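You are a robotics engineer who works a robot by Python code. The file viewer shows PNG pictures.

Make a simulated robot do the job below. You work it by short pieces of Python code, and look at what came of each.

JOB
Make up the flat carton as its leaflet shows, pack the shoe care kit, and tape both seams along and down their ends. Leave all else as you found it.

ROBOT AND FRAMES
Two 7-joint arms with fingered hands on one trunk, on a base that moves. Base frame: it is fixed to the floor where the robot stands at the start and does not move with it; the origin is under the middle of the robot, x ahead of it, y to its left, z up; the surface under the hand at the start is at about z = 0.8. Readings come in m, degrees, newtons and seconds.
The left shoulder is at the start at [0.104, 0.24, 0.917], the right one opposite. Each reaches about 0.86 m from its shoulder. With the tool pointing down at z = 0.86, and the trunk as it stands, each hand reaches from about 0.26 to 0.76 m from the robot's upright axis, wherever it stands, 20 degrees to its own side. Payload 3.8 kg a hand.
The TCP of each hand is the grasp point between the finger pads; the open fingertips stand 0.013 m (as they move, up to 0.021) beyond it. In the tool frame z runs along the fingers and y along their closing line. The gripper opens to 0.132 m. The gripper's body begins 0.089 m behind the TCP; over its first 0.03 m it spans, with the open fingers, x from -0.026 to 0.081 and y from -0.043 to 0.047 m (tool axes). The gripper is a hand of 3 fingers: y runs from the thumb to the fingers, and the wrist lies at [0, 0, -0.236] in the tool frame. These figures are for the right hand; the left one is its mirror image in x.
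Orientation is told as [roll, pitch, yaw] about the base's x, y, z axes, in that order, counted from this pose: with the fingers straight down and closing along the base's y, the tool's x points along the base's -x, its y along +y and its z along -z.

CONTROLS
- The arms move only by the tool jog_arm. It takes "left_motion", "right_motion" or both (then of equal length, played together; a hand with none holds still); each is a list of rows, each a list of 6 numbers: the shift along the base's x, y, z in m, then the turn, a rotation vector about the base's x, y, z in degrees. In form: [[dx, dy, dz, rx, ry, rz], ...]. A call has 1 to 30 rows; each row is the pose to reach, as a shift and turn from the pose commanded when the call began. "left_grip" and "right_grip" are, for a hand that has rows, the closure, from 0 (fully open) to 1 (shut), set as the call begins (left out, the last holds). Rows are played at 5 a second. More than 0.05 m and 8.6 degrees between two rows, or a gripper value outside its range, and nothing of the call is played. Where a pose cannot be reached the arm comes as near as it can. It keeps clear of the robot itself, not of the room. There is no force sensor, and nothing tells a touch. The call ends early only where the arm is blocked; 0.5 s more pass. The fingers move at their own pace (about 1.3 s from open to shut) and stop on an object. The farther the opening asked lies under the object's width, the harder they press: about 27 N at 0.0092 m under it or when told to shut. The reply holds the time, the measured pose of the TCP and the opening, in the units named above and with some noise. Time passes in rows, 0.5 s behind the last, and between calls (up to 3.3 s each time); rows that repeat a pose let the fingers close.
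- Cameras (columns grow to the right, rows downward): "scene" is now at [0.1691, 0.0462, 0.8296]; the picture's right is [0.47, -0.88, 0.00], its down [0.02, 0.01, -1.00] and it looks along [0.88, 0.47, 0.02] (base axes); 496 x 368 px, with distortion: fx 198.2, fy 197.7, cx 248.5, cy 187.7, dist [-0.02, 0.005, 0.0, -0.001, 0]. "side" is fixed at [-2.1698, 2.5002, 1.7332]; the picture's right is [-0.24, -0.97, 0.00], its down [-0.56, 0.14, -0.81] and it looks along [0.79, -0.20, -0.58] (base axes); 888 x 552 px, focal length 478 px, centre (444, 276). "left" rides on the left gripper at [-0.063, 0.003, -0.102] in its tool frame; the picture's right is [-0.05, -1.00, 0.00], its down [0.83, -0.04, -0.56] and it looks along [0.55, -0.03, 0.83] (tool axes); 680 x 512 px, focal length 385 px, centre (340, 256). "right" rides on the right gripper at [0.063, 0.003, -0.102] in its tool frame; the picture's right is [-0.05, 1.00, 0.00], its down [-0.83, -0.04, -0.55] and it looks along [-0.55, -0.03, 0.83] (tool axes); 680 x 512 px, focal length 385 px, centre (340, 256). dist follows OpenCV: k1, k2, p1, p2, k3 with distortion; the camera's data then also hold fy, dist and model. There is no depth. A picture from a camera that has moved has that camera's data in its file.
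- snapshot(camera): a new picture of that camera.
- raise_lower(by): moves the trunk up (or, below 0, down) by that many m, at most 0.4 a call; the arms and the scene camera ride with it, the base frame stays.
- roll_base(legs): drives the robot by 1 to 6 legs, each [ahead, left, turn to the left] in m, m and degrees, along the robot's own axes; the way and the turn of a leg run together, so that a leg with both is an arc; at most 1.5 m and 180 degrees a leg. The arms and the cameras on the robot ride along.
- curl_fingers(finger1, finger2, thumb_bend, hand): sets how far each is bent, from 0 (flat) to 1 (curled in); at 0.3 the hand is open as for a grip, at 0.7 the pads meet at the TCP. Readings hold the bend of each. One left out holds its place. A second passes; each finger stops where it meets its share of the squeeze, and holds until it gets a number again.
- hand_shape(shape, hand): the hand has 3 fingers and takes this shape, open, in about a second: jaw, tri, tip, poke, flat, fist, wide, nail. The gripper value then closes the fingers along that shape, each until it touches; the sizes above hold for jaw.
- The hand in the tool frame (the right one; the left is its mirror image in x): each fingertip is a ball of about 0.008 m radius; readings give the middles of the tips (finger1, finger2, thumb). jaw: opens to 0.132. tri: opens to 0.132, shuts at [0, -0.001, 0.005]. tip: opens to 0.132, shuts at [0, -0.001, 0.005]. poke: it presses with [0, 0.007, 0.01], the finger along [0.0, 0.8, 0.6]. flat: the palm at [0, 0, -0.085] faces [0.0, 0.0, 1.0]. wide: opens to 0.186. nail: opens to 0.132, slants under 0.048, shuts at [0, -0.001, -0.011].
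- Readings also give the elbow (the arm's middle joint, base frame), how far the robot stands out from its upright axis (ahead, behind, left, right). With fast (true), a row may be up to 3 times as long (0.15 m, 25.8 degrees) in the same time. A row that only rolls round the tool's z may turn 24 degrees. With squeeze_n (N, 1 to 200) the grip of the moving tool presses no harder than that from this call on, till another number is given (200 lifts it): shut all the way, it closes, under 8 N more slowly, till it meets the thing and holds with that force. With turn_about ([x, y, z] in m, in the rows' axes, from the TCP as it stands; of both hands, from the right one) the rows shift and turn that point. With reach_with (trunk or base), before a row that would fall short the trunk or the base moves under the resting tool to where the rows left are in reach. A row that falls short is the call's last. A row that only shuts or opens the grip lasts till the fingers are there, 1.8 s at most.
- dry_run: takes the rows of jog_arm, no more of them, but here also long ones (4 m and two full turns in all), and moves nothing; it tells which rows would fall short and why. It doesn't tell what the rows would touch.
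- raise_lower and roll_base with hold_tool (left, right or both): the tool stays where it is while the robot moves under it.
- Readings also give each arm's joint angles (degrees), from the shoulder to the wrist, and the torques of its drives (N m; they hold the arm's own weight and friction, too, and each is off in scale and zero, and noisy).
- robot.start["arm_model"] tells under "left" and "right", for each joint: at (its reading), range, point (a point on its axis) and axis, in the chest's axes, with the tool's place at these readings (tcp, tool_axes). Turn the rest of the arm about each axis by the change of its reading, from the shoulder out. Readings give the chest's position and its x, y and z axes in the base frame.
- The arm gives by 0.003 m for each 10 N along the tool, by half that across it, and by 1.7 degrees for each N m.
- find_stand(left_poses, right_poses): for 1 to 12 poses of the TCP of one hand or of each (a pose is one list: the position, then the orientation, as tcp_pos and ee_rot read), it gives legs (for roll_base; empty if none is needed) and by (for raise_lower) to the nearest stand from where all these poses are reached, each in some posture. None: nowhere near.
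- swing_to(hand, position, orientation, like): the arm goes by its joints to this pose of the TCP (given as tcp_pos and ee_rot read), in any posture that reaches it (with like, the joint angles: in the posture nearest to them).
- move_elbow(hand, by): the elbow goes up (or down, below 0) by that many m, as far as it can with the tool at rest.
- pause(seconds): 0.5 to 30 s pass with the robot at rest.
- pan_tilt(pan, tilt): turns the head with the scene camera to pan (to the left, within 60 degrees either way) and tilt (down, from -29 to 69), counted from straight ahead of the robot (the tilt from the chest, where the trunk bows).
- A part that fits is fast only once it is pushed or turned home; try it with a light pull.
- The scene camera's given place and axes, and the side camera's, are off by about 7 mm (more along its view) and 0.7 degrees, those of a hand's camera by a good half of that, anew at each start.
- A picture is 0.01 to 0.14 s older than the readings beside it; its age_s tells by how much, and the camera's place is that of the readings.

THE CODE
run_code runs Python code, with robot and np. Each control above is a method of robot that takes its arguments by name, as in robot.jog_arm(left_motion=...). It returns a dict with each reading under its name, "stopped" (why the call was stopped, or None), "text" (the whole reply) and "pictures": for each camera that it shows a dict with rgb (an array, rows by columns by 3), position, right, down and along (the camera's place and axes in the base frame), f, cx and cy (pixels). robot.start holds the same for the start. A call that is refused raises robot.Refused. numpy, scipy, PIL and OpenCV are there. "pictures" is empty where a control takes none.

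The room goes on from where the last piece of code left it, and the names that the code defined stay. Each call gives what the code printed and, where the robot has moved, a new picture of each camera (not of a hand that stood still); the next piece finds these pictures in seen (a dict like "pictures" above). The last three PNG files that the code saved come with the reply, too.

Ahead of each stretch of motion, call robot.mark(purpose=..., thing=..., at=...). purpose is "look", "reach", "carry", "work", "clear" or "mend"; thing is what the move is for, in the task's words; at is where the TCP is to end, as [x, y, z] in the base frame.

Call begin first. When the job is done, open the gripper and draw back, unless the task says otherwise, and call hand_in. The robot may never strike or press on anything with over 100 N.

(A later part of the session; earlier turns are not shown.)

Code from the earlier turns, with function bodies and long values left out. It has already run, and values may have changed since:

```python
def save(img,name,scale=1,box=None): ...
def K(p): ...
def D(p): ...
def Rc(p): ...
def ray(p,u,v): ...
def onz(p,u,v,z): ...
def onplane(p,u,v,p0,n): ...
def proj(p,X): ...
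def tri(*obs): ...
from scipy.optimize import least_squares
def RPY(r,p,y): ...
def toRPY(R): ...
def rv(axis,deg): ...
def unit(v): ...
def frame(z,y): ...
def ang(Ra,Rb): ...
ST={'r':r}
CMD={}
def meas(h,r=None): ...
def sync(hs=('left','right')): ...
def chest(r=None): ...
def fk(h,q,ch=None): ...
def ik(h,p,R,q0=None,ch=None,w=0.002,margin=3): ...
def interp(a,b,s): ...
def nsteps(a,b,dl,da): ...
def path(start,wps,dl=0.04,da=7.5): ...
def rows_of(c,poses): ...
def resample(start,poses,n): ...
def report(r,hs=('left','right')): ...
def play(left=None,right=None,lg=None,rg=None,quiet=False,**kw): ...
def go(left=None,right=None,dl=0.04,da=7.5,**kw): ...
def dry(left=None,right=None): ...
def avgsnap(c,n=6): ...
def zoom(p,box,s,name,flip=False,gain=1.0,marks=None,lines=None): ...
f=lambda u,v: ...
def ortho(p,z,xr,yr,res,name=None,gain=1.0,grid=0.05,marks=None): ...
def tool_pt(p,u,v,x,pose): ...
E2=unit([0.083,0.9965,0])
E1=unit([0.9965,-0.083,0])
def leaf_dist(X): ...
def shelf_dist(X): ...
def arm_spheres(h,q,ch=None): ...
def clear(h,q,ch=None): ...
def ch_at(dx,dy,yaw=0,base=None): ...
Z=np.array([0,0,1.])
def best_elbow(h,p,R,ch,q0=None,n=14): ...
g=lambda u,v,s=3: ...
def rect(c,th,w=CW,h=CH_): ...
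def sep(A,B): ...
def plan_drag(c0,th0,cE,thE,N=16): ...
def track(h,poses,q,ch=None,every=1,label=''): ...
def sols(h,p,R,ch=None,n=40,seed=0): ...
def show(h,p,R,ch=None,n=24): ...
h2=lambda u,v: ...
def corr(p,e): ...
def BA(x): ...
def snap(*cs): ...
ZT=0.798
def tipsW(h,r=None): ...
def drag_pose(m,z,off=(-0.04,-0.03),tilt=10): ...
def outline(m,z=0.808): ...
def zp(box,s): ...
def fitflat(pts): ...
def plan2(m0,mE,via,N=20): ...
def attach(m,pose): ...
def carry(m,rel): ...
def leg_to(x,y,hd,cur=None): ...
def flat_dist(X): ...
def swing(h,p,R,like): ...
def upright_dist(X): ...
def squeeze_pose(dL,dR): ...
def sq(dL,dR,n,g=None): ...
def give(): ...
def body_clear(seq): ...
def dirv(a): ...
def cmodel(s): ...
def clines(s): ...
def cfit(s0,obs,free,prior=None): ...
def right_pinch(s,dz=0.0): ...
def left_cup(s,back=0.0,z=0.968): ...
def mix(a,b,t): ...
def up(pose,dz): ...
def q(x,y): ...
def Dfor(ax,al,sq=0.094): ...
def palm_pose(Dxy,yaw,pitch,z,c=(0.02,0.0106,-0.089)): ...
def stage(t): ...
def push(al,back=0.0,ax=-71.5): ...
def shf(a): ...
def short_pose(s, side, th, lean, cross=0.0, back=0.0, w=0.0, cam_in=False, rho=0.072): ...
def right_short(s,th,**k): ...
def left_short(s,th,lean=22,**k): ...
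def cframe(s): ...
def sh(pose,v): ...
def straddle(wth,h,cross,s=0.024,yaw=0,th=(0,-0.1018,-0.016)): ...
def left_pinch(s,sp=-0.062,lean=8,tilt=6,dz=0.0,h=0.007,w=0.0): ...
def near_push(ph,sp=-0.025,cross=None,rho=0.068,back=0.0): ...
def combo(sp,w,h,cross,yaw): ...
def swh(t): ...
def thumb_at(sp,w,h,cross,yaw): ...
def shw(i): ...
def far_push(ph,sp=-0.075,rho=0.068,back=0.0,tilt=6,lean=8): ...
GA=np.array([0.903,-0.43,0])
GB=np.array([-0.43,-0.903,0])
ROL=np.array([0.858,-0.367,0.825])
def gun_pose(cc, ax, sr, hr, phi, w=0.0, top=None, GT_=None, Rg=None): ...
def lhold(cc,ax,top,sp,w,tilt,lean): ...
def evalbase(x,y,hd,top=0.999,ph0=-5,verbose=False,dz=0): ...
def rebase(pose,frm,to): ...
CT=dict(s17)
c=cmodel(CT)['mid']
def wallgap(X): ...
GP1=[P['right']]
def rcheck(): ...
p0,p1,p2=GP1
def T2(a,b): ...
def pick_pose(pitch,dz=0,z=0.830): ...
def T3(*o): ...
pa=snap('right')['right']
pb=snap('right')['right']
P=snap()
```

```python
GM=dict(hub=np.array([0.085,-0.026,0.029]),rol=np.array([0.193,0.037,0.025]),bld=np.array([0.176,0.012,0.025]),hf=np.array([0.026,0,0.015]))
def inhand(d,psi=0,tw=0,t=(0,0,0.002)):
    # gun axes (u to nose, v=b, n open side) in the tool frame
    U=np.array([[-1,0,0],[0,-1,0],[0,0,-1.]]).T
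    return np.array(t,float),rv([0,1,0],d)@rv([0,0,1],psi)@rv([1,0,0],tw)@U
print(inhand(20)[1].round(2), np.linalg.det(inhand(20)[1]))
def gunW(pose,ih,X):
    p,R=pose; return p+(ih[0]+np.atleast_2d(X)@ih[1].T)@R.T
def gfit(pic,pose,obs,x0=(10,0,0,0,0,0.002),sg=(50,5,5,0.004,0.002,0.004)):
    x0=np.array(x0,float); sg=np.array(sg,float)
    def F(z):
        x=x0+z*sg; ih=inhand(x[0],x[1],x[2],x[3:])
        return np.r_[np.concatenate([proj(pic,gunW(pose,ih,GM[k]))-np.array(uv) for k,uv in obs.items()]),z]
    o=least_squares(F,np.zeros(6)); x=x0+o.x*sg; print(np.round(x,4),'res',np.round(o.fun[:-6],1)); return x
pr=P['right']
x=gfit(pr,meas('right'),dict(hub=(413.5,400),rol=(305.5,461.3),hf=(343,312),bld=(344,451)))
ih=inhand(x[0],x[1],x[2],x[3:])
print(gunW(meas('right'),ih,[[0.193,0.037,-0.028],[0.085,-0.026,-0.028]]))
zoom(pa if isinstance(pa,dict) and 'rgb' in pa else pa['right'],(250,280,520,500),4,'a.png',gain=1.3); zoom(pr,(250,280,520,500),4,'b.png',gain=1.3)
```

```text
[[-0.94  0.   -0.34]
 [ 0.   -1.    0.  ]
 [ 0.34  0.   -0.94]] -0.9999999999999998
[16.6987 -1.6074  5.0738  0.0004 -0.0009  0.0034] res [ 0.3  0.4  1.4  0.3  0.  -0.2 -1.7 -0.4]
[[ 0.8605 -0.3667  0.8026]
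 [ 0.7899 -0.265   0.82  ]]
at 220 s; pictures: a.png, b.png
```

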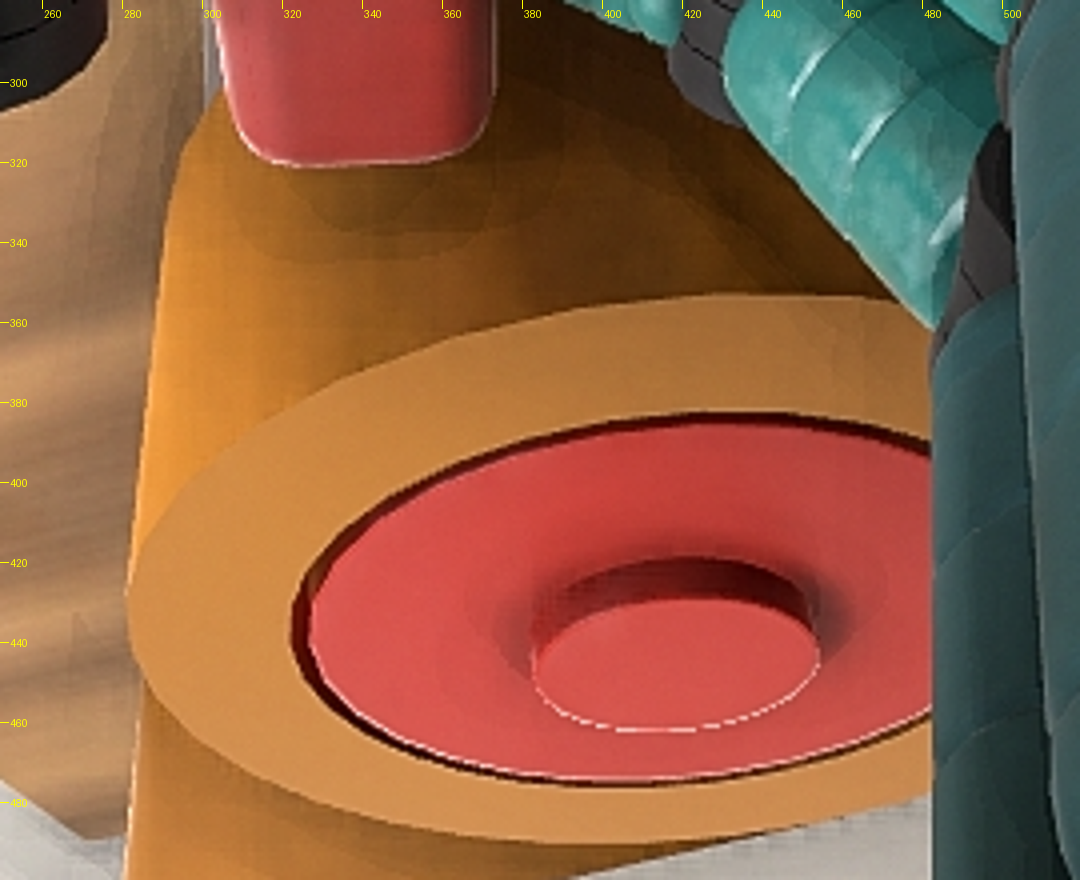

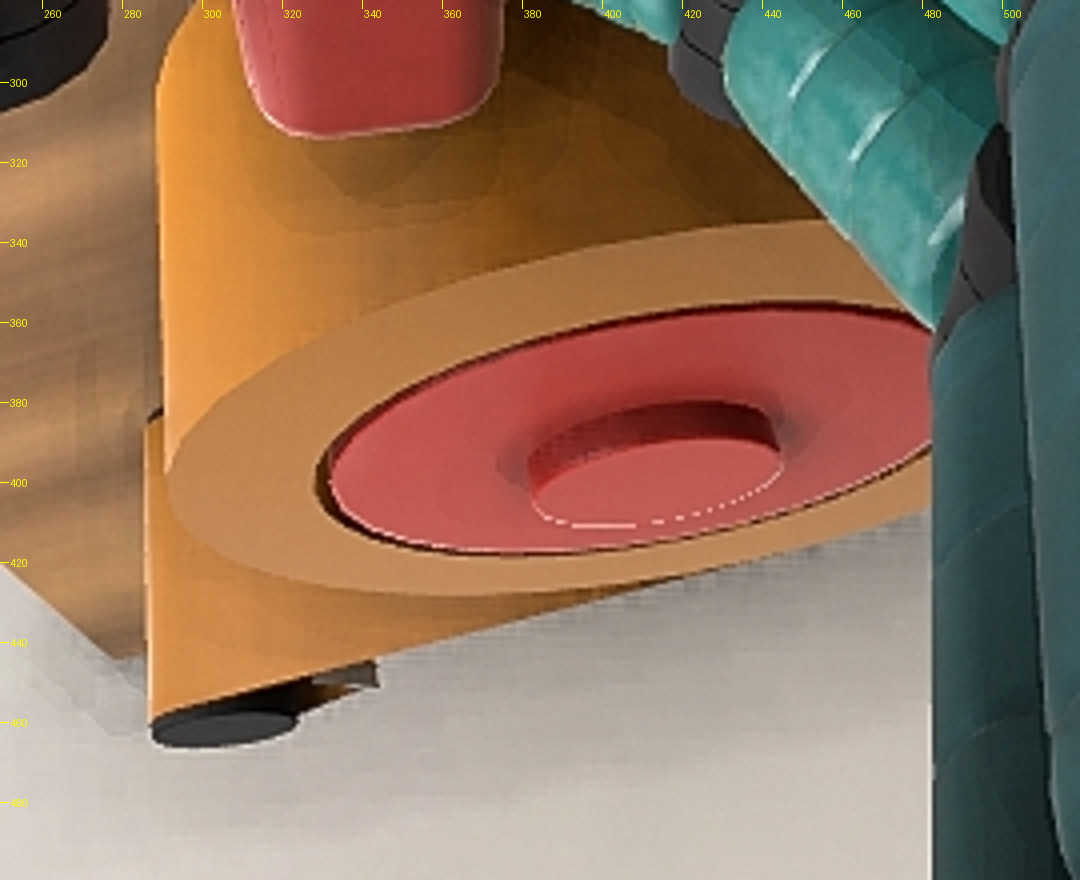

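```python
IH=inhand(x[0],x[1],x[2],x[3:]); XIH=x.copy()
def gunpts():
    th=np.linspace(0,2*np.pi,24,endpoint=False); pts=[]
    for n_ in(-0.029,0.026):
        pts+=[[0.085+0.0525*np.cos(t),-0.026+0.0525*np.sin(t),n_] for t in th]
        pts+=[[0.193+0.012*np.cos(t),0.037+0.012*np.sin(t),n_] for t in th[::3]]
        pts+=[[0.176,0.012,n_]]
    for u_ in np.linspace(-0.111,0.026,6):
        pts+=[[u_,v_,n_] for v_ in(-0.011,0.011) for n_ in(-0.015,0.015)]
    pts+=[[0.011,-0.045,-0.03],[0.011,0.018,-0.03]]
    return np.array(pts)
GPTS=gunpts()
p_,R_=CMD['right']; uW=R_@IH[1][:,0]
qn=ST['r']['right_joint angles']
for extra in (0,20):
  L=[]
  for rho in range(0,91,10):
    R=rv(Z,extra*rho/90)@rv(uW,rho)@R_
    X=gunW((p_,R),IH,GPTS); p=p_+Z*(ZT-X[:,2].min()); L.append((p,R))
    print(rho,np.round(p,3),np.round(R[:,2],2),'g.n',round((R@IH[1])[2,2],2),end=' | ')
  print(); track('right',L,qn)
```

```text
0 [ 0.71  -0.253  0.868] [ 0.08 -0.04 -1.  ] g.n 0.98 | 10 [ 0.71  -0.253  0.875] [ 0.15  0.11 -0.98] g.n 0.98 | 20 [ 0.71  -0.253  0.882] [ 0.22  0.26 -0.94] g.n 0.94 | 30 [ 0.71  -0.253  0.887] [ 0.3   0.39 -0.87] g.n 0.89 | 40 [ 0.71  -0.253  0.891] [ 0.37  0.5  -0.78] g.n 0.8 | 50 [ 0.71  -0.253  0.894] [ 0.45  0.6  -0.66] g.n 0.69 | 60 [ 0.71  -0.253  0.895] [ 0.51  0.68 -0.53] g.n 0.56 | 70 [ 0.71  -0.253  0.895] [ 0.57  0.73 -0.38] g.n 0.41 | 80 [ 0.71  -0.253  0.892] [ 0.62  0.76 -0.22] g.n 0.25 | 90 [ 0.71  -0.253  0.888] [ 0.65  0.76 -0.06] g.n 0.08 | 
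 0 [  82.   96. -111.   69.  118.  -55.  -58.] 0.0 0.0 {'leaf': 0.069, 'shelf': 0.17, 'table': 0.121} elb [ 0.43 -0.24  1.24]
 1 [  78.   99. -108.   68.  131.  -51.  -67.] 0.0 0.0 {'leaf': 0.066, 'shelf': 0.174, 'table': 0.126} elb [ 0.41 -0.25  1.24]
 2 [  73.  102. -107.   67.  147.  -49.  -78.] 0.0 0.0 {'leaf': 0.058, 'shelf': 0.182, 'table': 0.129} elb [ 0.4  -0.26  1.24]
 3 [ 48. 103. -82.  65. 161. -50. -87.] 0.0 0.0 {'leaf': 0.041, 'shelf': 0.199, 'table': 0.127} elb [ 0.38 -0.27  1.23]
 4 [  4.  97. -31.  61. 161. -54. -89.] 0.0 0.0 {'leaf': 0.011, 'shelf': 0.226, 'table': 0.122} elb [ 0.36 -0.29  1.2 ]
 5 [ -6.  90. -14.  57. 161. -58. -91.] 0.0 0.0 {'leaf': -0.021, 'shelf': 0.255, 'table': 0.113} elb [ 0.34 -0.31  1.16]
 6 [ -7.  82.  -5.  53. 161. -62. -93.] 0.0 0.0 {'leaf': -0.03, 'shelf': 0.29, 'table': 0.101} elb [ 0.33 -0.31  1.12]
 7 [ -5.  75.   1.  47. 161. -67. -95.] 0.0 0.0 {'leaf': -0.022, 'shelf': 0.327, 'table': 0.086} elb [ 0.32 -0.3   1.09]
 8 [ -1.  68.   6.  41. 161. -73. -97.] 0.0 0.0 {'leaf': -0.036, 'shelf': 0.367, 'table': 0.068} elb [ 0.32 -0.29  1.05]
 9 [  5.  62.   9.  31. 161. -80. -99.] 0.0 0.0 {'leaf': -0.041, 'shelf': 0.404, 'table': 0.047} elb [ 0.34 -0.27  1.02]
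0 [ 0.71  -0.253  0.868] [ 0.08 -0.04 -1.  ] g.n 0.98 | 10 [ 0.71  -0.253  0.875] [ 0.15  0.12 -0.98] g.n 0.98 | 20 [ 0.71  -0.253  0.882] [ 0.2   0.27 -0.94] g.n 0.94 | 30 [ 0.71  -0.253  0.887] [ 0.25  0.42 -0.87] g.n 0.89 | 40 [ 0.71  -0.253  0.891] [ 0.29  0.56 -0.78] g.n 0.8 | 50 [ 0.71  -0.253  0.894] [ 0.32  0.68 -0.66] g.n 0.69 | 60 [ 0.71  -0.253  0.895] [ 0.34  0.78 -0.53] g.n 0.56 | 70 [ 0.71  -0.253  0.895] [ 0.35  0.85 -0.38] g.n 0.41 | 80 [ 0.71  -0.253  0.892] [ 0.36  0.91 -0.22] g.n 0.25 | 90 [ 0.71  -0.253  0.888] [ 0.36  0.93 -0.06] g.n 0.08 | 
 0 [  82.   96. -111.   69.  118.  -55.  -58.] 0.0 0.0 {'leaf': 0.069, 'shelf': 0.17, 'table': 0.121} elb [ 0.43 -0.24  1.24]
 1 [  78.   99. -108.   67.  132.  -52.  -70.] 0.0 0.0 {'leaf': 0.066, 'shelf': 0.174, 'table': 0.126} elb [ 0.41 -0.25  1.24]
 2 [  72.  101. -106.   64.  149.  -51.  -84.] 0.0 0.0 {'leaf': 0.059, 'shelf': 0.181, 'table': 0.129} elb [ 0.4  -0.26  1.24]
 3 [ 49. 100. -82.  59. 161. -56. -94.] 0.0 0.0 {'leaf': 0.043, 'shelf': 0.196, 'table': 0.127} elb [ 0.39 -0.27  1.22]
 4 [ 21.  95. -46.  51. 161. -65. -97.] 0.0 0.0 {'leaf': 0.014, 'shelf': 0.22, 'table': 0.122} elb [ 0.38 -0.28  1.18]
 5 [  17.   87.  -35.   39.  161.  -75. -101.] 0.0 0.0 {'leaf': -0.018, 'shelf': 0.247, 'table': 0.113} elb [ 0.38 -0.28  1.14]
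 6 [  29.   76.  -37.   16.  160.  -92. -105.] 0.1 0.0 {'leaf': -0.044, 'shelf': 0.277, 'table': 0.101} elb [ 0.41 -0.24  1.1 ]
 7 [  28.   73.  -29.   11.  161.  -96. -106.] 7.2 3.2 {'leaf': -0.048, 'shelf': 0.306, 'table': 0.09} elb [ 0.41 -0.24  1.08]
 8 [  24.   70.  -19.   10.  161.  -97. -104.] 14.7 6.6 {'leaf': -0.048, 'shelf': 0.335, 'table': 0.078} elb [ 0.4  -0.24  1.06]
 9 [  21.   66.  -10.   10.  161.  -98. -102.] 22.1 9.9 {'leaf': -0.047, 'shelf': 0.363, 'table': 0.064} elb [ 0.4  -0.24  1.05]
at 220 s; pictures: none, as the robot has not moved
```

```python
for extra in (0,20):
  L=[]
  for rho in range(0,91,10):
    R=rv(Z,extra*rho/90)@rv(uW,-rho)@R_
    X=gunW((p_,R),IH,GPTS); p=p_+Z*(ZT-X[:,2].min()); L.append((p,R))
    print(rho,np.round(p,3),np.round(R[:,2],2),'g.n',round((R@IH[1])[2,2],2),end=' | ')
  print(); track('right',L,qn)
```

```text
0 [ 0.71  -0.253  0.868] [ 0.08 -0.04 -1.  ] g.n 0.98 | 10 [ 0.71  -0.253  0.869] [ 0.01 -0.19 -0.98] g.n 0.95 | 20 [ 0.71  -0.253  0.879] [-0.05 -0.34 -0.94] g.n 0.89 | 30 [ 0.71  -0.253  0.887] [-0.1  -0.48 -0.87] g.n 0.8 | 40 [ 0.71  -0.253  0.893] [-0.14 -0.62 -0.78] g.n 0.7 | 50 [ 0.71  -0.253  0.897] [-0.16 -0.73 -0.66] g.n 0.57 | 60 [ 0.71  -0.253  0.899] [-0.18 -0.83 -0.53] g.n 0.42 | 70 [ 0.71  -0.253  0.898] [-0.18 -0.91 -0.38] g.n 0.26 | 80 [ 0.71  -0.253  0.895] [-0.17 -0.96 -0.22] g.n 0.09 | 90 [ 0.71  -0.253  0.894] [-0.14 -0.99 -0.06] g.n -0.08 | 
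 0 [  82.   96. -111.   69.  118.  -55.  -58.] 0.0 0.0 {'leaf': 0.069, 'shelf': 0.17, 'table': 0.121} elb [ 0.43 -0.24  1.24]
 1 [  86.   92. -113.   68.  108.  -61.  -52.] 0.0 0.0 {'leaf': 0.074, 'shelf': 0.166, 'table': 0.12} elb [ 0.44 -0.22  1.24]
 2 [  89.   88. -116.   68.  101.  -67.  -47.] 0.0 0.0 {'leaf': 0.081, 'shelf': 0.161, 'table': 0.125} elb [ 0.46 -0.2   1.24]
 3 [  91.   83. -119.   67.   95.  -74.  -45.] 0.0 0.0 {'leaf': 0.081, 'shelf': 0.16, 'table': 0.127} elb [ 0.47 -0.18  1.24]
 4 [  92.   78. -122.   65.   91.  -79.  -44.] 0.0 0.0 {'leaf': 0.077, 'shelf': 0.165, 'table': 0.124} elb [ 0.49 -0.16  1.23]
 5 [  91.   72. -124.   62.   88.  -84.  -43.] 0.0 0.0 {'leaf': 0.07, 'shelf': 0.174, 'table': 0.116} elb [ 0.5  -0.13  1.22]
 6 [  89.   66. -127.   58.   86.  -89.  -44.] 0.0 0.0 {'leaf': 0.055, 'shelf': 0.188, 'table': 0.105} elb [ 0.51 -0.11  1.2 ]
 7 [  86.   60. -130.   53.   83.  -93.  -46.] 0.0 0.0 {'leaf': 0.035, 'shelf': 0.205, 'table': 0.089} elb [ 0.52 -0.08  1.17]
 8 [  82.   54. -133.   47.   81.  -96.  -48.] 0.0 0.0 {'leaf': 0.009, 'shelf': 0.229, 'table': 0.07} elb [ 0.52 -0.06  1.14]
 9 [  77.   48. -136.   39.   79.  -99.  -52.] 0.0 0.0 {'leaf': -0.023, 'shelf': 0.26, 'table': 0.053} elb [ 0.52 -0.04  1.1 ]
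0 [ 0.71  -0.253  0.868] [ 0.08 -0.04 -1.  ] g.n 0.98 | 10 [ 0.71  -0.253  0.869] [ 0.02 -0.19 -0.98] g.n 0.95 | 20 [ 0.71  -0.253  0.879] [-0.02 -0.34 -0.94] g.n 0.89 | 30 [ 0.71  -0.253  0.887] [-0.04 -0.49 -0.87] g.n 0.8 | 40 [ 0.71  -0.253  0.893] [-0.04 -0.63 -0.78] g.n 0.7 | 50 [ 0.71  -0.253  0.897] [-0.02 -0.75 -0.66] g.n 0.57 | 60 [ 0.71  -0.253  0.899] [ 0.02 -0.85 -0.53] g.n 0.42 | 70 [ 0.71  -0.253  0.898] [ 0.07 -0.92 -0.38] g.n 0.26 | 80 [ 0.71  -0.253  0.895] [ 0.14 -0.97 -0.22] g.n 0.09 | 90 [ 0.71  -0.253  0.894] [ 0.21 -0.98 -0.06] g.n -0.08 | 
 0 [  82.   96. -111.   69.  118.  -55.  -58.] 0.0 0.0 {'leaf': 0.069, 'shelf': 0.17, 'table': 0.121} elb [ 0.43 -0.24  1.24]
 1 [  86.   92. -113.   69.  108.  -60.  -53.] 0.0 0.0 {'leaf': 0.074, 'shelf': 0.166, 'table': 0.12} elb [ 0.44 -0.22  1.24]
 2 [  89.   89. -116.   70.   99.  -66.  -50.] 0.0 0.0 {'leaf': 0.079, 'shelf': 0.162, 'table': 0.125} elb [ 0.45 -0.21  1.24]
 3 [  92.   86. -118.   72.   91.  -71.  -47.] 0.0 0.0 {'leaf': 0.08, 'shelf': 0.163, 'table': 0.127} elb [ 0.47 -0.19  1.24]
 4 [  93.   82. -121.   73.   84.  -76.  -45.] 0.0 0.0 {'leaf': 0.075, 'shelf': 0.169, 'table': 0.124} elb [ 0.48 -0.17  1.24]
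 5 [  94.   78. -125.   74.   78.  -80.  -43.] 0.0 0.0 {'leaf': 0.066, 'shelf': 0.177, 'table': 0.116} elb [ 0.49 -0.16  1.23]
 6 [  93.   73. -128.   75.   73.  -84.  -40.] 0.0 0.0 {'leaf': 0.053, 'shelf': 0.186, 'table': 0.105} elb [ 0.5  -0.14  1.23]
 7 [  91.   68. -132.   75.   68.  -88.  -38.] 0.0 0.0 {'leaf': 0.035, 'shelf': 0.19, 'table': 0.089} elb [ 0.51 -0.12  1.21]
 8 [  88.   63. -135.   75.   64.  -92.  -36.] 0.0 0.0 {'leaf': 0.016, 'shelf': 0.198, 'table': 0.07} elb [ 0.52 -0.1   1.19]
 9 [  85.   59. -139.   73.   60.  -95.  -34.] 0.0 0.0 {'leaf': 0.0, 'shelf': 0.211, 'table': 0.053} elb [ 0.52 -0.08  1.17]
at 220 s; pictures: none, as the robot has not moved
```

```python
def gunR(az,tilt,phi):
    # gun axes in the world: hand side opposite az; tilt: plane leaning from upright (nose out toward az); phi: handle leaning toward +v
    d=dirv(az); v=dirv(az+90); G=np.column_stack([-Z,v,-d])
    G=rv(d,-phi)@G
    return rv(v,-tilt)@G
def gunang(G):
    n=G[:,2]; az=np.degrees(np.arctan2(-n[1],-n[0])); tilt=np.degrees(np.arcsin(n[2])); G0=gunR(az,tilt,0)
    return np.round([az,tilt,np.degrees(np.arctan2(-G[:,0]@G0[:,1],G[:,0]@G0[:,0]))],1)
print(gunR(0,0,20).round(2), gunR(0,30,0).round(2), gunang(gunR(10,30,20)))
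toolR=lambda az,t,f: gunR(az,t,f)@IH[1].T
R55=rv(Z,6)@rv(uW,-55)@R_; print(gunang(R55@IH[1]))
def gclear(pose):
    X=gunW(pose,IH,GPTS); return dict(z=round(X[:,2].min()-ZT,3),leaf=round(float(leaf_dist(X).min()),3),shelf=round(float(shelf_dist(X).min()),3),win=round(min(wallgap(x_) for x_ in X),3))
def gtrack(L,q,ch=None,every=1):
    q=np.array(q,float)
    for i,(p,R) in enumerate(L):
        q,e1,e2=ik('right',np.array(p,float),R,q,ch)
        if i%every==0 or i==len(L)-1: print(i,np.round(p,3),np.round(q),round(e1,1),round(e2,1),clear('right',q,ch),'elb',np.round(fk('right',q,ch)[2][3],2),gclear((p,R)))
    return q
L1=[]
for rho in np.linspace(0,55,9)[1:]:
    R=rv(Z,6*rho/55)@rv(uW,-rho)@R_; X=gunW((p_,R),IH,GPTS); L1.append((p_+Z*(ZT+0.003-X[:,2].min()),R))
W=[((0.71,-0.235,0.98),toolR(-98,22,-55)),((0.70,-0.21,1.07),toolR(-90,15,-20)),((0.69,-0.15,1.14),toolR(-70,8,0)),((0.68,-0.05,1.22),toolR(-30,0,0)),((0.66,0.06,1.29),toolR(15,0,0)),((0.63,0.15,1.32),toolR(55,0,0))]
L2=path(L1[-1],W,0.04,7.5)
qq=gtrack(L1,qn,every=2); qq=gtrack(L2,qq,every=2)
```

```text
[[ 0.    0.   -1.  ]
 [-0.34  0.94  0.  ]
 [-0.94 -0.34  0.  ]] [[ 0.5   0.   -0.87]
 [-0.    1.   -0.  ]
 [-0.87  0.   -0.5 ]] [ 10.  -30.   36.1]
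[-115.3   29.6  -83. ]
0 [ 0.71  -0.253  0.869] [  85.   93. -112.   69.  111.  -59.  -54.] 0.0 0.0 {'leaf': 0.073, 'shelf': 0.166, 'table': 0.121} elb [ 0.44 -0.23  1.24] {'z': np.float64(0.003), 'leaf': 0.169, 'shelf': 0.45, 'win': np.float64(0.075)}
2 [ 0.71  -0.253  0.882] [  90.   89. -116.   69.   99.  -68.  -48.] 0.0 0.0 {'leaf': 0.082, 'shelf': 0.159, 'table': 0.129} elb [ 0.46 -0.2   1.24] {'z': np.float64(0.003), 'leaf': 0.162, 'shelf': 0.436, 'win': np.float64(0.075)}
4 [ 0.71  -0.253  0.893] [  92.   83. -120.   69.   91.  -75.  -45.] 0.0 0.0 {'leaf': 0.081, 'shelf': 0.161, 'table': 0.129} elb [ 0.48 -0.18  1.24] {'z': np.float64(0.003), 'leaf': 0.157, 'shelf': 0.425, 'win': np.float64(0.078)}
6 [ 0.71  -0.253  0.9  ] [  93.   76. -124.   69.   84.  -82.  -43.] 0.0 0.0 {'leaf': 0.071, 'shelf': 0.171, 'table': 0.121} elb [ 0.49 -0.15  1.23] {'z': np.float64(0.003), 'leaf': 0.154, 'shelf': 0.418, 'win': np.float64(0.085)}
7 [ 0.71  -0.253  0.901] [  92.   73. -126.   68.   81.  -85.  -43.] 0.0 0.0 {'leaf': 0.064, 'shelf': 0.179, 'table': 0.114} elb [ 0.5  -0.13  1.22] {'z': np.float64(0.003), 'leaf': 0.153, 'shelf': 0.417, 'win': np.float64(0.09)}
0 [ 0.71  -0.251  0.911] [  92.   69. -128.   66.   80.  -89.  -46.] 0.0 0.0 {'leaf': 0.061, 'shelf': 0.181, 'table': 0.115} elb [ 0.51 -0.12  1.22] {'z': np.float64(0.009), 'leaf': 0.145, 'shelf': 0.403, 'win': np.float64(0.097)}
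2 [ 0.71  -0.246  0.931] [  92.   64. -132.   64.   77.  -95.  -52.] 0.0 0.0 {'leaf': 0.052, 'shelf': 0.188, 'table': 0.117} elb [ 0.52 -0.09  1.21] {'z': np.float64(0.024), 'leaf': 0.132, 'shelf': 0.375, 'win': np.float64(0.111)}
4 [ 0.71  -0.242  0.951] [  92.   59. -136.   64.   73. -101.  -58.] 0.0 0.0 {'leaf': 0.041, 'shelf': 0.191, 'table': 0.117} elb [ 0.52 -0.07  1.19] {'z': np.float64(0.04), 'leaf': 0.122, 'shelf': 0.348, 'win': np.float64(0.122)}
6 [ 0.71  -0.237  0.97 ] [  92.   56. -141.   66.   69. -105.  -64.] 0.0 0.0 {'leaf': 0.03, 'shelf': 0.194, 'table': 0.107} elb [ 0.53 -0.06  1.19] {'z': np.float64(0.052), 'leaf': 0.113, 'shelf': 0.316, 'win': np.float64(0.129)}
8 [ 0.708 -0.23   0.998] [  96.   58. -144.   73.   66. -108.  -73.] 0.0 0.0 {'leaf': 0.036, 'shelf': 0.181, 'table': 0.122} elb [ 0.53 -0.06  1.21] {'z': np.float64(0.072), 'leaf': 0.112, 'shelf': 0.273, 'win': np.float64(0.133)}
10 [ 0.704 -0.22   1.034] [ 104.   62. -144.   80.   67. -109.  -88.] 0.0 0.0 {'leaf': 0.059, 'shelf': 0.166, 'table': 0.176} elb [ 0.52 -0.07  1.25] {'z': np.float64(0.085), 'leaf': 0.133, 'shelf': 0.219, 'win': np.float64(0.146)}
12 [ 0.7  -0.21  1.07] [ 111.   66. -144.   83.   69. -111. -104.] 0.0 0.0 {'leaf': 0.084, 'shelf': 0.148, 'table': 0.227} elb [ 0.51 -0.08  1.29] {'z': np.float64(0.092), 'leaf': 0.157, 'shelf': 0.17, 'win': np.float64(0.16)}
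14 [ 0.695 -0.18   1.105] [ 121.   69. -144.   95.   65. -112. -115.] 1.4 0.6 {'leaf': 0.089, 'shelf': 0.141, 'table': 0.267} elb [ 0.49 -0.1   1.32] {'z': np.float64(0.11), 'leaf': 0.129, 'shelf': 0.13, 'win': np.float64(0.19)}
16 [ 0.69 -0.15  1.14] [ 130.   72. -144.  103.   64. -112. -128.] 2.1 0.9 {'leaf': 0.099, 'shelf': 0.111, 'table': 0.309} elb [ 0.47 -0.11  1.35] {'z': np.float64(0.135), 'leaf': 0.102, 'shelf': 0.094, 'win': np.float64(0.215)}
18 [ 0.687 -0.117  1.167] [ 139.   76. -144.  115.   58. -111. -133.] 0.0 0.0 {'leaf': 0.105, 'shelf': 0.099, 'table': 0.339} elb [ 0.45 -0.13  1.38] {'z': np.float64(0.161), 'leaf': 0.1, 'shelf': 0.068, 'win': np.float64(0.241)}
20 [ 0.683 -0.083  1.193] [ 148.   81. -144.  124.   53. -107. -141.] 0.0 0.0 {'leaf': 0.127, 'shelf': 0.094, 'table': 0.371} elb [ 0.42 -0.16  1.39] {'z': np.float64(0.188), 'leaf': 0.106, 'shelf': 0.044, 'win': np.float64(0.27)}
22 [ 0.68 -0.05  1.22] [ 156.   87. -143.  130.   49. -101. -151.] 0.0 0.0 {'leaf': 0.15, 'shelf': 0.095, 'table': 0.402} elb [ 0.4  -0.19  1.38] {'z': np.float64(0.216), 'leaf': 0.115, 'shelf': 0.024, 'win': np.float64(0.303)}
24 [ 0.673 -0.013  1.243] [ 163.   95. -142.  135.   45.  -94. -163.] 0.0 0.0 {'leaf': 0.166, 'shelf': 0.109, 'table': 0.425} elb [ 0.38 -0.22  1.37] {'z': np.float64(0.24), 'leaf': 0.126, 'shelf': 0.03, 'win': np.float64(0.341)}
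26 [0.667 0.023 1.267] [ 167.   98. -140.  138.   43.  -86. -169.] 6.0 3.4 {'leaf': 0.18, 'shelf': 0.119, 'table': 0.428} elb [ 0.37 -0.23  1.36] {'z': np.float64(0.263), 'leaf': 0.113, 'shelf': 0.041, 'win': np.float64(0.38)}
28 [0.66 0.06 1.29] [ 167.   99. -138.  140.   40.  -78. -169.] 16.5 9.5 {'leaf': 0.19, 'shelf': 0.126, 'table': 0.428} elb [ 0.37 -0.23  1.35] {'z': np.float64(0.286), 'leaf': 0.102, 'shelf': 0.049, 'win': np.float64(0.414)}
30 [0.65 0.09 1.3 ] [ 167.  101. -138.  141.   34.  -68. -169.] 24.5 13.8 {'leaf': 0.191, 'shelf': 0.133, 'table': 0.422} elb [ 0.37 -0.24  1.34] {'z': np.float64(0.296), 'leaf': 0.098, 'shelf': 0.061, 'win': np.float64(0.447)}
32 [0.64 0.12 1.31] [ 167.  104. -141.  140.   26.  -54. -169.] 31.9 17.2 {'leaf': 0.193, 'shelf': 0.134, 'table': 0.414} elb [ 0.37 -0.25  1.33] {'z': np.float64(0.306), 'leaf': 0.103, 'shelf': 0.061, 'win': np.float64(0.483)}
34 [0.63 0.15 1.32] [ 165.  110. -144.  133.   14.  -24. -169.] 36.1 18.4 {'leaf': 0.189, 'shelf': 0.116, 'table': 0.399} elb [ 0.36 -0.27  1.3 ] {'z': np.float64(0.316), 'leaf': 0.115, 'shelf': 0.064, 'win': np.float64(0.524)}
at 220 s; pictures: none, as the robot has not moved
```

```python
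def gunR(az,tilt,phi):
    d=dirv(az); v=dirv(az+90); G=np.column_stack([-Z,v,-d])
    G=rv(d,-phi)@G
    return rv(v,tilt)@G
print(gunang(gunR(10,30,20)),gunang(R55@IH[1]))
RC=np.array([0.193,0.037,0.0])   # roller centre, gun coords
def gpose(X,az,phi,tilt=0,ih=None):
    ih=ih or IH; R=gunR(az,tilt,phi)@ih[1].T
    return np.array(X,float)-R@(ih[0]+ih[1]@RC),R
def tpose(sr,hr,phi,w=0,cc=None,ax=None,top=0.999,tilt=0):
    cc=c if cc is None else cc; ax=CT['ax'] if ax is None else ax
    return gpose(np.r_[cc[:2],top]+dirv(ax)*sr+dirv(ax+90)*w+Z*hr,ax+90,phi,tilt)
chT=ch_at(0.07,0.685,-25)
for nm,ps in dict(start=tpose(0.131,-0.06,0),mid=tpose(0,0.012,-10),end=tpose(-0.131,-0.058,45)).items():
    print(nm,np.round(ps[0],3),toRPY(ps[1]))
    for s_ in sols('right',*ps,ch=chT,n=24): print('   ',np.round(s_),np.round(fk('right',s_,chT)[2][3],2),clear('right',s_,chT))
```

```text
[10. 30. 20.] [-115.3   29.6  -76.5]
start [0.621 0.215 1.133] [  -5.578    73.2263 -158.6714]
    [ 74.   9.  48.  69.  39. -96.  34.] [0.27 0.33 1.06] {'leaf': 0.094, 'shelf': 0.202, 'table': 0.247}
    [ 62.  41.  -7.  68.  90. -62.  50.] [0.17 0.2  1.07] {'leaf': 0.094, 'shelf': 0.202, 'table': 0.286}
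    [ 65.  50. -22.  68. 104. -53.  48.] [0.15 0.18 1.1 ] {'leaf': 0.094, 'shelf': 0.202, 'table': 0.313}
    [ 65.  50. -22.  68. 105. -53.  48.] [0.15 0.18 1.1 ] {'leaf': 0.094, 'shelf': 0.202, 'table': 0.314}
    [ 66.  53. -28.  68. 110. -49.  47.] [0.14 0.18 1.12] {'leaf': 0.094, 'shelf': 0.202, 'table': 0.314}
    [ 67.  54. -30.  68. 112. -48.  46.] [0.14 0.17 1.12] {'leaf': 0.094, 'shelf': 0.202, 'table': 0.314}
    [ 71.  59. -42.  68. 124. -43.  42.] [0.13 0.16 1.15] {'leaf': 0.094, 'shelf': 0.202, 'table': 0.314}
    [ 77.  63. -56.  69. 139. -37.  35.] [0.13 0.16 1.18] {'leaf': 0.094, 'shelf': 0.202, 'table': 0.314}
    [ 83.  65. -68.  69. 152. -34.  27.] [0.12 0.16 1.2 ] {'leaf': 0.094, 'shelf': 0.202, 'table': 0.314}
    [ 104.   66. -107.   69. -161.  -33.   -3.] [0.14 0.18 1.27] {'leaf': 0.094, 'shelf': 0.202, 'table': 0.314}
    [ 119.   59. -139.   68. -126.  -42.  -22.] [0.16 0.21 1.32] {'leaf': 0.094, 'shelf': 0.202, 'table': 0.314}
    [  64.   24.   21.   68. -115.   81. -135.] [0.22 0.27 1.04] {'leaf': 0.094, 'shelf': 0.202, 'table': 0.272}
    [  62.   36.    2.   68.  -98.   68. -131.] [0.18 0.22 1.06] {'leaf': 0.094, 'shelf': 0.202, 'table': 0.279}
    [  62.   41.   -6.   68.  -91.   63. -130.] [0.17 0.21 1.07] {'leaf': 0.094, 'shelf': 0.202, 'table': 0.285}
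    [  63.   43.  -10.   68.  -87.   60. -131.] [0.16 0.2  1.08] {'leaf': 0.094, 'shelf': 0.202, 'table': 0.289}
    [  65.   50.  -23.   68.  -74.   52. -132.] [0.14 0.18 1.1 ] {'leaf': 0.094, 'shelf': 0.202, 'table': 0.314}
    [  66.   53.  -28.   68.  -70.   49. -133.] [0.14 0.18 1.11] {'leaf': 0.094, 'shelf': 0.202, 'table': 0.314}
    [  80.   64.  -62.   69.  -34.   36. -149.] [0.12 0.16 1.19] {'leaf': 0.094, 'shelf': 0.202, 'table': 0.314}
    [  95.   67.  -90.   69.   -2.   32. -169.] [0.13 0.16 1.24] {'leaf': 0.094, 'shelf': 0.202, 'table': 0.314}
    [ 110.   64. -119.   69.   33.   35.  169.] [0.14 0.19 1.29] {'leaf': 0.094, 'shelf': 0.202, 'table': 0.314}
    [ 110.   64. -119.   69.   33.   35.  169.] [0.14 0.19 1.29] {'leaf': 0.094, 'shelf': 0.202, 'table': 0.314}
    [ 110.   64. -119.   69.   33.   35.  169.] [0.14 0.19 1.29] {'leaf': 0.094, 'shelf': 0.202, 'table': 0.314}
    [ 110.   64. -119.   69.   33.   35.  169.] [0.14 0.19 1.29] {'leaf': 0.094, 'shelf': 0.202, 'table': 0.314}
    [ 121.   56. -144.   68.   60.   44.  156.] [0.17 0.22 1.33] {'leaf': 0.094, 'shelf': 0.202, 'table': 0.314}
mid [0.57  0.299 1.195] [-34.0997  69.0425 174.264 ]
    [  73.    2.   42.   92.   40. -108.   60.] [0.28 0.37 1.05] {'leaf': 0.201, 'shelf': 0.223, 'table': 0.281}
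    [ 60.  46.  -7.  92.  86. -64.  82.] [0.14 0.19 1.07] {'leaf': 0.201, 'shelf': 0.223, 'table': 0.368}
    [ 63.  56. -21.  92.  97. -52.  81.] [0.12 0.16 1.12] {'leaf': 0.201, 'shelf': 0.223, 'table': 0.378}
    [ 67.  63. -30.  92. 105. -45.  79.] [0.1  0.15 1.15] {'leaf': 0.201, 'shelf': 0.223, 'table': 0.378}
    [ 69.  65. -34.  92. 108. -42.  78.] [0.1  0.15 1.16] {'leaf': 0.201, 'shelf': 0.223, 'table': 0.378}
    [ 74.  69. -44.  92. 117. -37.  75.] [0.09 0.15 1.19] {'leaf': 0.201, 'shelf': 0.223, 'table': 0.378}
    [ 76.  71. -48.  93. 120. -35.  73.] [0.09 0.15 1.2 ] {'leaf': 0.201, 'shelf': 0.223, 'table': 0.378}
    [100.  77. -84.  93. 157. -23.  47.] [0.08 0.15 1.28] {'leaf': 0.201, 'shelf': 0.223, 'table': 0.378}
    [ 121.   75. -115.   93. -161.  -23.   12.] [0.08 0.18 1.33] {'leaf': 0.201, 'shelf': 0.223, 'table': 0.378}
    [  62.   24.   16.   92. -114.   87. -104.] [0.21 0.27 1.03] {'leaf': 0.201, 'shelf': 0.223, 'table': 0.327}
    [  60.   38.    1.   92. -101.   73.  -99.] [0.17 0.22 1.05] {'leaf': 0.201, 'shelf': 0.223, 'table': 0.335}
    [ 60.  48. -10.  92. -92.  62. -98.] [0.14 0.18 1.08] {'leaf': 0.201, 'shelf': 0.223, 'table': 0.369}
    [ 61.  48. -10.  92. -91.  61. -98.] [0.14 0.18 1.08] {'leaf': 0.201, 'shelf': 0.223, 'table': 0.37}
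    [  65.   60.  -26.   92.  -78.   48. -100.] [0.11 0.16 1.13] {'leaf': 0.201, 'shelf': 0.223, 'table': 0.378}
    [  67.   63.  -31.   92.  -74.   45. -101.] [0.1  0.15 1.15] {'leaf': 0.201, 'shelf': 0.223, 'table': 0.378}
    [  73.   69.  -43.   92.  -64.   37. -105.] [0.09 0.15 1.18] {'leaf': 0.201, 'shelf': 0.223, 'table': 0.378}
    [  77.   71.  -50.   93.  -59.   34. -108.] [0.09 0.15 1.2 ] {'leaf': 0.201, 'shelf': 0.223, 'table': 0.378}
    [  94.   77.  -76.   93.  -33.   25. -126.] [0.08 0.15 1.26] {'leaf': 0.201, 'shelf': 0.223, 'table': 0.378}
    [ 117.   76. -109.   93.   10.   22. -160.] [0.08 0.17 1.32] {'leaf': 0.201, 'shelf': 0.223, 'table': 0.378}
    [ 135.   68. -139.   92.   50.   30.  169.] [0.1  0.21 1.38] {'leaf': 0.201, 'shelf': 0.223, 'table': 0.378}
    [ 135.   68. -139.   92.   50.   30.  169.] [0.1  0.21 1.38] {'leaf': 0.201, 'shelf': 0.223, 'table': 0.378}
    [ 135.   68. -139.   92.   50.   30.  169.] [0.1  0.21 1.38] {'leaf': 0.201, 'shelf': 0.223, 'table': 0.378}
    [ 138.   66. -144.   92.   56.   32.  165.] [0.11 0.22 1.39] {'leaf': 0.201, 'shelf': 0.223, 'table': 0.378}
end [0.406 0.564 1.105] [ 77.7245  45.5543 -82.1684]
at 220 s; pictures: none, as the robot has not moved
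```

```python
def benchdist(x,y):
    d=np.array([x,y,0])-np.array([0.375,0.528,0]); a=d@E1; b=d@E2
    return np.hypot(max(0,-a),max(0,b))
def wrist(ps): return ps[0]-0.236*ps[1][:,2]
def shoulder(h,ch): return fk(h,[60,40,0,70,0,0,0],ch)[2][1]
for q4 in (10,30,60,120,135,141):
    f_=fk('right',[60,40,0,q4,0,0,0]); print(q4,round(np.linalg.norm(f_[2][5]-f_[2][1]),3),end='; ')
print()
RP=[tpose(0.145,-0.06,0),tpose(0.131,0.012,-5),tpose(0,0.012,-10),tpose(-0.118,0.012,20),tpose(-0.131,-0.058,55),tpose(-0.131,-0.058,28)]
LP=[lhold(c,CT['ax'],0.999,-0.06,0,0,15),lhold(c,CT['ax'],0.999,-0.06,0.07,35,20)]
out=[]
for x_ in np.arange(-0.10,0.25,0.025):
  for y_ in np.arange(0.35,0.9,0.025):
    if benchdist(x_,y_)<0.31: continue
    for hd in range(-40,20,5):
        ch=ch_at(x_,y_,hd); sr_=shoulder('right',ch); sl_=shoulder('left',ch)
        dr=[np.linalg.norm(wrist(p)-sr_) for p in RP]; dl=[np.linalg.norm(wrist(p)-sl_) for p in LP]
        tr=min(np.linalg.norm((wrist(p)-ch[0])[:2]) for p in RP)
        out.append((min(min(dr)-0.25,0.63-max(dr),0.63-max(dl),tr-0.24),x_,y_,hd,min(dr),max(dr),max(dl),tr))
out.sort(reverse=True)
for o in out[:15]: print(np.round(o,3))
```

```text
10 0.623; 30 0.614; 60 0.567; 120 0.362; 135 0.293; 141 0.264; 
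[  0.042  -0.05    0.35  -20.      0.456   0.545   0.58    0.282]
[  0.041  -0.05    0.35  -25.      0.468   0.566   0.562   0.281]
[  0.04   -0.05    0.35  -30.      0.478   0.585   0.545   0.28 ]
[  0.04   -0.075   0.35  -25.      0.487   0.59    0.587   0.301]
[  0.038  -0.075   0.375 -25.      0.471   0.592   0.587   0.288]
[  0.035  -0.075   0.4   -25.      0.456   0.595   0.587   0.276]
[  0.031  -0.05    0.35  -15.      0.443   0.525   0.599   0.283]
[  0.028  -0.05    0.375 -15.      0.428   0.526   0.6     0.268]
[  0.027  -0.05    0.375 -20.      0.44    0.547   0.58    0.267]
[  0.027  -0.075   0.425 -25.      0.441   0.599   0.589   0.267]
[  0.027  -0.05    0.375 -25.      0.452   0.567   0.562   0.267]
[  0.026  -0.05    0.375 -30.      0.462   0.587   0.544   0.266]
[  0.025  -0.05    0.35  -35.      0.486   0.605   0.529   0.279]
[  0.025  -0.075   0.35  -20.      0.476   0.57    0.605   0.302]
[  0.025  -0.075   0.375 -20.      0.459   0.572   0.605   0.289]
at 220 s; pictures: none, as the robot has not moved
```

```python
out=[]
for x_ in np.arange(-0.15,0.15,0.025):
  for y_ in np.arange(0.05,0.7,0.025):
    if benchdist(x_,y_)<0.31: continue
    for hd in range(-40,35,5):
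        ch=ch_at(x_,y_,hd); sr_=shoulder('right',ch); sl_=shoulder('left',ch)
        dr=[np.linalg.norm(wrist(p)-sr_) for p in RP]; dl=[np.linalg.norm(wrist(p)-sl_) for p in LP]
        tr=min(np.linalg.norm((wrist(p)-ch[0])[:2]) for p in RP)
        out.append((min(min(dr)-0.27,0.615-max(dr),0.615-max(dl),tr-0.24),x_,y_,hd,min(dr),max(dr),max(dl),tr))
out.sort(reverse=True)
for o in out[:14]: print(np.round(o,3))
print([np.round(wrist(p),2) for p in RP],[np.round(wrist(p),2) for p in LP])
print(shoulder('right',chest()),shoulder('left',chest()), P['scene']['position'])
```

```text
[  0.058  -0.025   0.275 -25.      0.499   0.552   0.544   0.298]
[  0.054  -0.025   0.275 -30.      0.508   0.561   0.529   0.297]
[  0.054  -0.025   0.275 -20.      0.485   0.547   0.561   0.299]
[  0.052  -0.      0.25  -15.      0.453   0.555   0.558   0.292]
[  0.051  -0.      0.25  -20.      0.47    0.559   0.541   0.291]
[  0.05   -0.05    0.325 -25.      0.484   0.565   0.563   0.297]
[  0.05   -0.      0.25  -25.      0.487   0.562   0.525   0.29 ]
[  0.049  -0.05    0.3   -25.      0.5     0.565   0.566   0.308]
[  0.049  -0.      0.25  -30.      0.502   0.564   0.511   0.289]
[  0.048  -0.      0.25  -35.      0.514   0.565   0.498   0.288]
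[  0.046  -0.025   0.3   -20.      0.472   0.525   0.558   0.286]
[  0.046  -0.05    0.275 -25.      0.517   0.567   0.569   0.319]
[  0.046  -0.025   0.25  -20.      0.493   0.569   0.565   0.313]
[  0.045   0.025   0.225 -10.      0.424   0.566   0.557   0.285]
[array([0.43, 0.1 , 1.2 ]), array([0.43, 0.09, 1.27]), array([0.37, 0.19, 1.27]), array([0.24, 0.4 , 1.26]), array([0.17, 0.52, 1.11]), array([0.22, 0.44, 1.18])] [array([0.47, 0.46, 1.24]), array([0.64, 0.57, 1.2 ])]
[ 0.2046 -0.0092  1.1802] [-0.0018  0.4239  1.1804] [0.2641 0.2755 1.0451]
at 220 s; pictures: none, as the robot has not moved
```

```python
def stand_sw(s,w,rel,cc=None,ax=None):
    cc=c if cc is None else cc; ax=CT['ax'] if ax is None else ax
    X=cc+dirv(ax)*s+dirv(ax+90)*w; return (round(float(X[0]),3),round(float(X[1]),3),round(ax+rel,1))
T1=stand_sw(-0.50,-0.21,28); T2=stand_sw(-0.66,-0.21,28); print(T1,T2,benchdist(*T1[:2]))
ch1,ch2=ch_at(*T1),ch_at(*T2)
for nm,ps,ch in (('start',tpose(0.145,-0.06,0),ch1),('mid',tpose(0.05,0.012,-10),ch1),('end',tpose(-0.131,-0.058,55),ch2)):
    print(nm,np.round(ps[0],3))
    S=sols('right',*ps,ch=ch,n=30); last=None
    for s_ in S:
        if last is None or np.abs(s_-last).max()>12: print('   ',np.round(s_),np.round(fk('right',s_,ch)[2][3],2),clear('right',s_,ch)); last=s_
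```

```text
(0.094, 0.675, -30.3) (0.01, 0.811, -30.3) 0.31712773451718157
start [0.629 0.203 1.133]
    [ 66.  32.  -1.  64.  83. -68.  47.] [0.19 0.22 1.07] {'leaf': 0.086, 'shelf': 0.195, 'table': 0.284}
    [ 77.   5.  50.  65.  35. -96.  30.] [0.28 0.33 1.08] {'leaf': 0.086, 'shelf': 0.195, 'table': 0.257}
    [ 66.  37. -10.  64.  92. -63.  47.] [0.17 0.2  1.08] {'leaf': 0.086, 'shelf': 0.195, 'table': 0.29}
    [ 69.  45. -24.  65. 105. -55.  46.] [0.16 0.18 1.1 ] {'leaf': 0.086, 'shelf': 0.195, 'table': 0.302}
    [ 75.  53. -43.  65. 124. -45.  40.] [0.14 0.17 1.14] {'leaf': 0.086, 'shelf': 0.195, 'table': 0.314}
    [ 79.  56. -55.  65. 136. -40.  35.] [0.14 0.16 1.17] {'leaf': 0.086, 'shelf': 0.195, 'table': 0.314}
    [ 85.  59. -67.  65. 150. -37.  27.] [0.13 0.16 1.19] {'leaf': 0.086, 'shelf': 0.195, 'table': 0.314}
    [ 105.   60. -107.   65. -161.  -35.   -2.] [0.15 0.18 1.27] {'leaf': 0.086, 'shelf': 0.195, 'table': 0.314}
    [ 119.   52. -138.   65. -125.  -44.  -21.] [0.17 0.21 1.32] {'leaf': 0.086, 'shelf': 0.195, 'table': 0.314}
    [  68.   20.   18.   65. -115.   81. -137.] [0.22 0.26 1.05] {'leaf': 0.086, 'shelf': 0.195, 'table': 0.258}
    [  66.   32.   -0.   64.  -98.   69. -133.] [0.19 0.22 1.07] {'leaf': 0.086, 'shelf': 0.195, 'table': 0.283}
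    [  69.   45.  -25.   65.  -74.   54. -135.] [0.16 0.18 1.11] {'leaf': 0.086, 'shelf': 0.195, 'table': 0.303}
    [  85.   59.  -67.   65.  -30.   37. -153.] [0.13 0.16 1.19] {'leaf': 0.086, 'shelf': 0.195, 'table': 0.314}
    [  96.   61.  -89.   66.   -3.   34. -169.] [0.14 0.16 1.24] {'leaf': 0.086, 'shelf': 0.195, 'table': 0.314}
    [ 111.   58. -119.   65.   34.   38.  169.] [0.16 0.19 1.29] {'leaf': 0.086, 'shelf': 0.195, 'table': 0.314}
    [ 121.   50. -144.   65.   61.   47.  157.] [0.18 0.22 1.32] {'leaf': 0.086, 'shelf': 0.195, 'table': 0.314}
mid [0.596 0.256 1.195]
    [  76.    5.   39.   80.   44. -103.   56.] [0.28 0.33 1.07] {'leaf': 0.167, 'shelf': 0.194, 'table': 0.268}
    [ 67.  42. -12.  79.  91. -65.  72.] [0.16 0.19 1.09] {'leaf': 0.167, 'shelf': 0.194, 'table': 0.351}
    [ 70.  50. -24.  80. 102. -56.  71.] [0.14 0.17 1.12] {'leaf': 0.167, 'shelf': 0.194, 'table': 0.362}
    [ 76.  58. -39.  80. 116. -46.  67.] [0.12 0.15 1.16] {'leaf': 0.167, 'shelf': 0.194, 'table': 0.377}
    [ 84.  64. -56.  80. 132. -38.  59.] [0.11 0.15 1.21] {'leaf': 0.167, 'shelf': 0.194, 'table': 0.378}
    [ 96.  68. -77.  81. 155. -32.  44.] [0.1  0.15 1.25] {'leaf': 0.167, 'shelf': 0.194, 'table': 0.378}
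    [ 118.   66. -113.   80. -161.  -31.   13.] [0.11 0.18 1.33] {'leaf': 0.167, 'shelf': 0.194, 'table': 0.378}
    [  68.   21.   15.   79. -114.   87. -112.] [0.22 0.26 1.05] {'leaf': 0.167, 'shelf': 0.194, 'table': 0.31}
    [  66.   34.   -1.   79.  -99.   74. -109.] [0.18 0.21 1.07] {'leaf': 0.167, 'shelf': 0.194, 'table': 0.319}
    [  67.   43.  -13.   79.  -88.   64. -108.] [0.16 0.19 1.1 ] {'leaf': 0.167, 'shelf': 0.194, 'table': 0.352}
    [  71.   52.  -27.   80.  -75.   54. -110.] [0.13 0.16 1.13] {'leaf': 0.167, 'shelf': 0.194, 'table': 0.365}
    [  78.   60.  -44.   80.  -60.   44. -115.] [0.12 0.15 1.18] {'leaf': 0.167, 'shelf': 0.194, 'table': 0.378}
    [  92.   67.  -71.   81.  -32.   34. -131.] [0.1  0.15 1.24] {'leaf': 0.167, 'shelf': 0.194, 'table': 0.378}
    [ 116.   67. -110.   81.   15.   31. -164.] [0.11 0.18 1.32] {'leaf': 0.167, 'shelf': 0.194, 'table': 0.378}
    [ 133.   57. -144.   80.   57.   41.  169.] [0.14 0.23 1.38] {'leaf': 0.167, 'shelf': 0.195, 'table': 0.377}
end [0.391 0.587 1.083]
    [ 23.   3. -11. 138.  32. -67.  26.] [-0.01  0.54  0.87] {'leaf': 0.49, 'shelf': 0.492, 'table': 1.0}
    [ 20. -20.  -1. 138.  31. -80.   4.] [0.02 0.66 0.88] {'leaf': 0.49, 'shelf': 0.492, 'table': 1.0}
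    [ 28.  23. -21. 138.  28. -56.  47.] [-0.03  0.44  0.9 ] {'leaf': 0.49, 'shelf': 0.492, 'table': 1.0}
    [ 35.  39. -31. 138.  20. -48.  69.] [-0.04  0.36  0.95] {'leaf': 0.473, 'shelf': 0.492, 'table': 1.0}
    [ 47.  53. -46. 139.   6. -44.  95.] [-0.03  0.31  1.03] {'leaf': 0.468, 'shelf': 0.492, 'table': 1.0}
    [ 55.  58. -55. 139.  -1. -43. 108.] [-0.02  0.29  1.07] {'leaf': 0.474, 'shelf': 0.492, 'table': 1.0}
    [ 64.  62. -66. 140.  -9. -44. 121.] [-0.01  0.28  1.12] {'leaf': 0.479, 'shelf': 0.492, 'table': 1.0}
    [ 75.  65. -78. 140. -16. -46. 133.] [0.   0.28 1.16] {'leaf': 0.485, 'shelf': 0.492, 'table': 1.0}
    [  27.   22.  -20.  138. -152.   56. -134.] [-0.03  0.44  0.9 ] {'leaf': 0.49, 'shelf': 0.492, 'table': 1.0}
    [  36.   40.  -32.  138. -161.   48. -110.] [-0.04  0.36  0.96] {'leaf': 0.472, 'shelf': 0.492, 'table': 1.0}
    [ 80.  66. -84. 140. 161.  47. -41.] [0.01 0.28 1.18] {'leaf': 0.487, 'shelf': 0.492, 'table': 1.0}
    [ 92.  65. -97. 140. 155.  51. -30.] [0.02 0.29 1.22] {'leaf': 0.49, 'shelf': 0.492, 'table': 1.0}
    [ 112.   60. -120.  140.  148.   59.  -12.] [0.06 0.32 1.29] {'leaf': 0.49, 'shelf': 0.492, 'table': 1.0}
    [ 132.   44. -144.  139.  144.   73.   10.] [0.11 0.4  1.37] {'leaf': 0.49, 'shelf': 0.492, 'table': 1.0}
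at 220 s; pictures: none, as the robot has not moved
```

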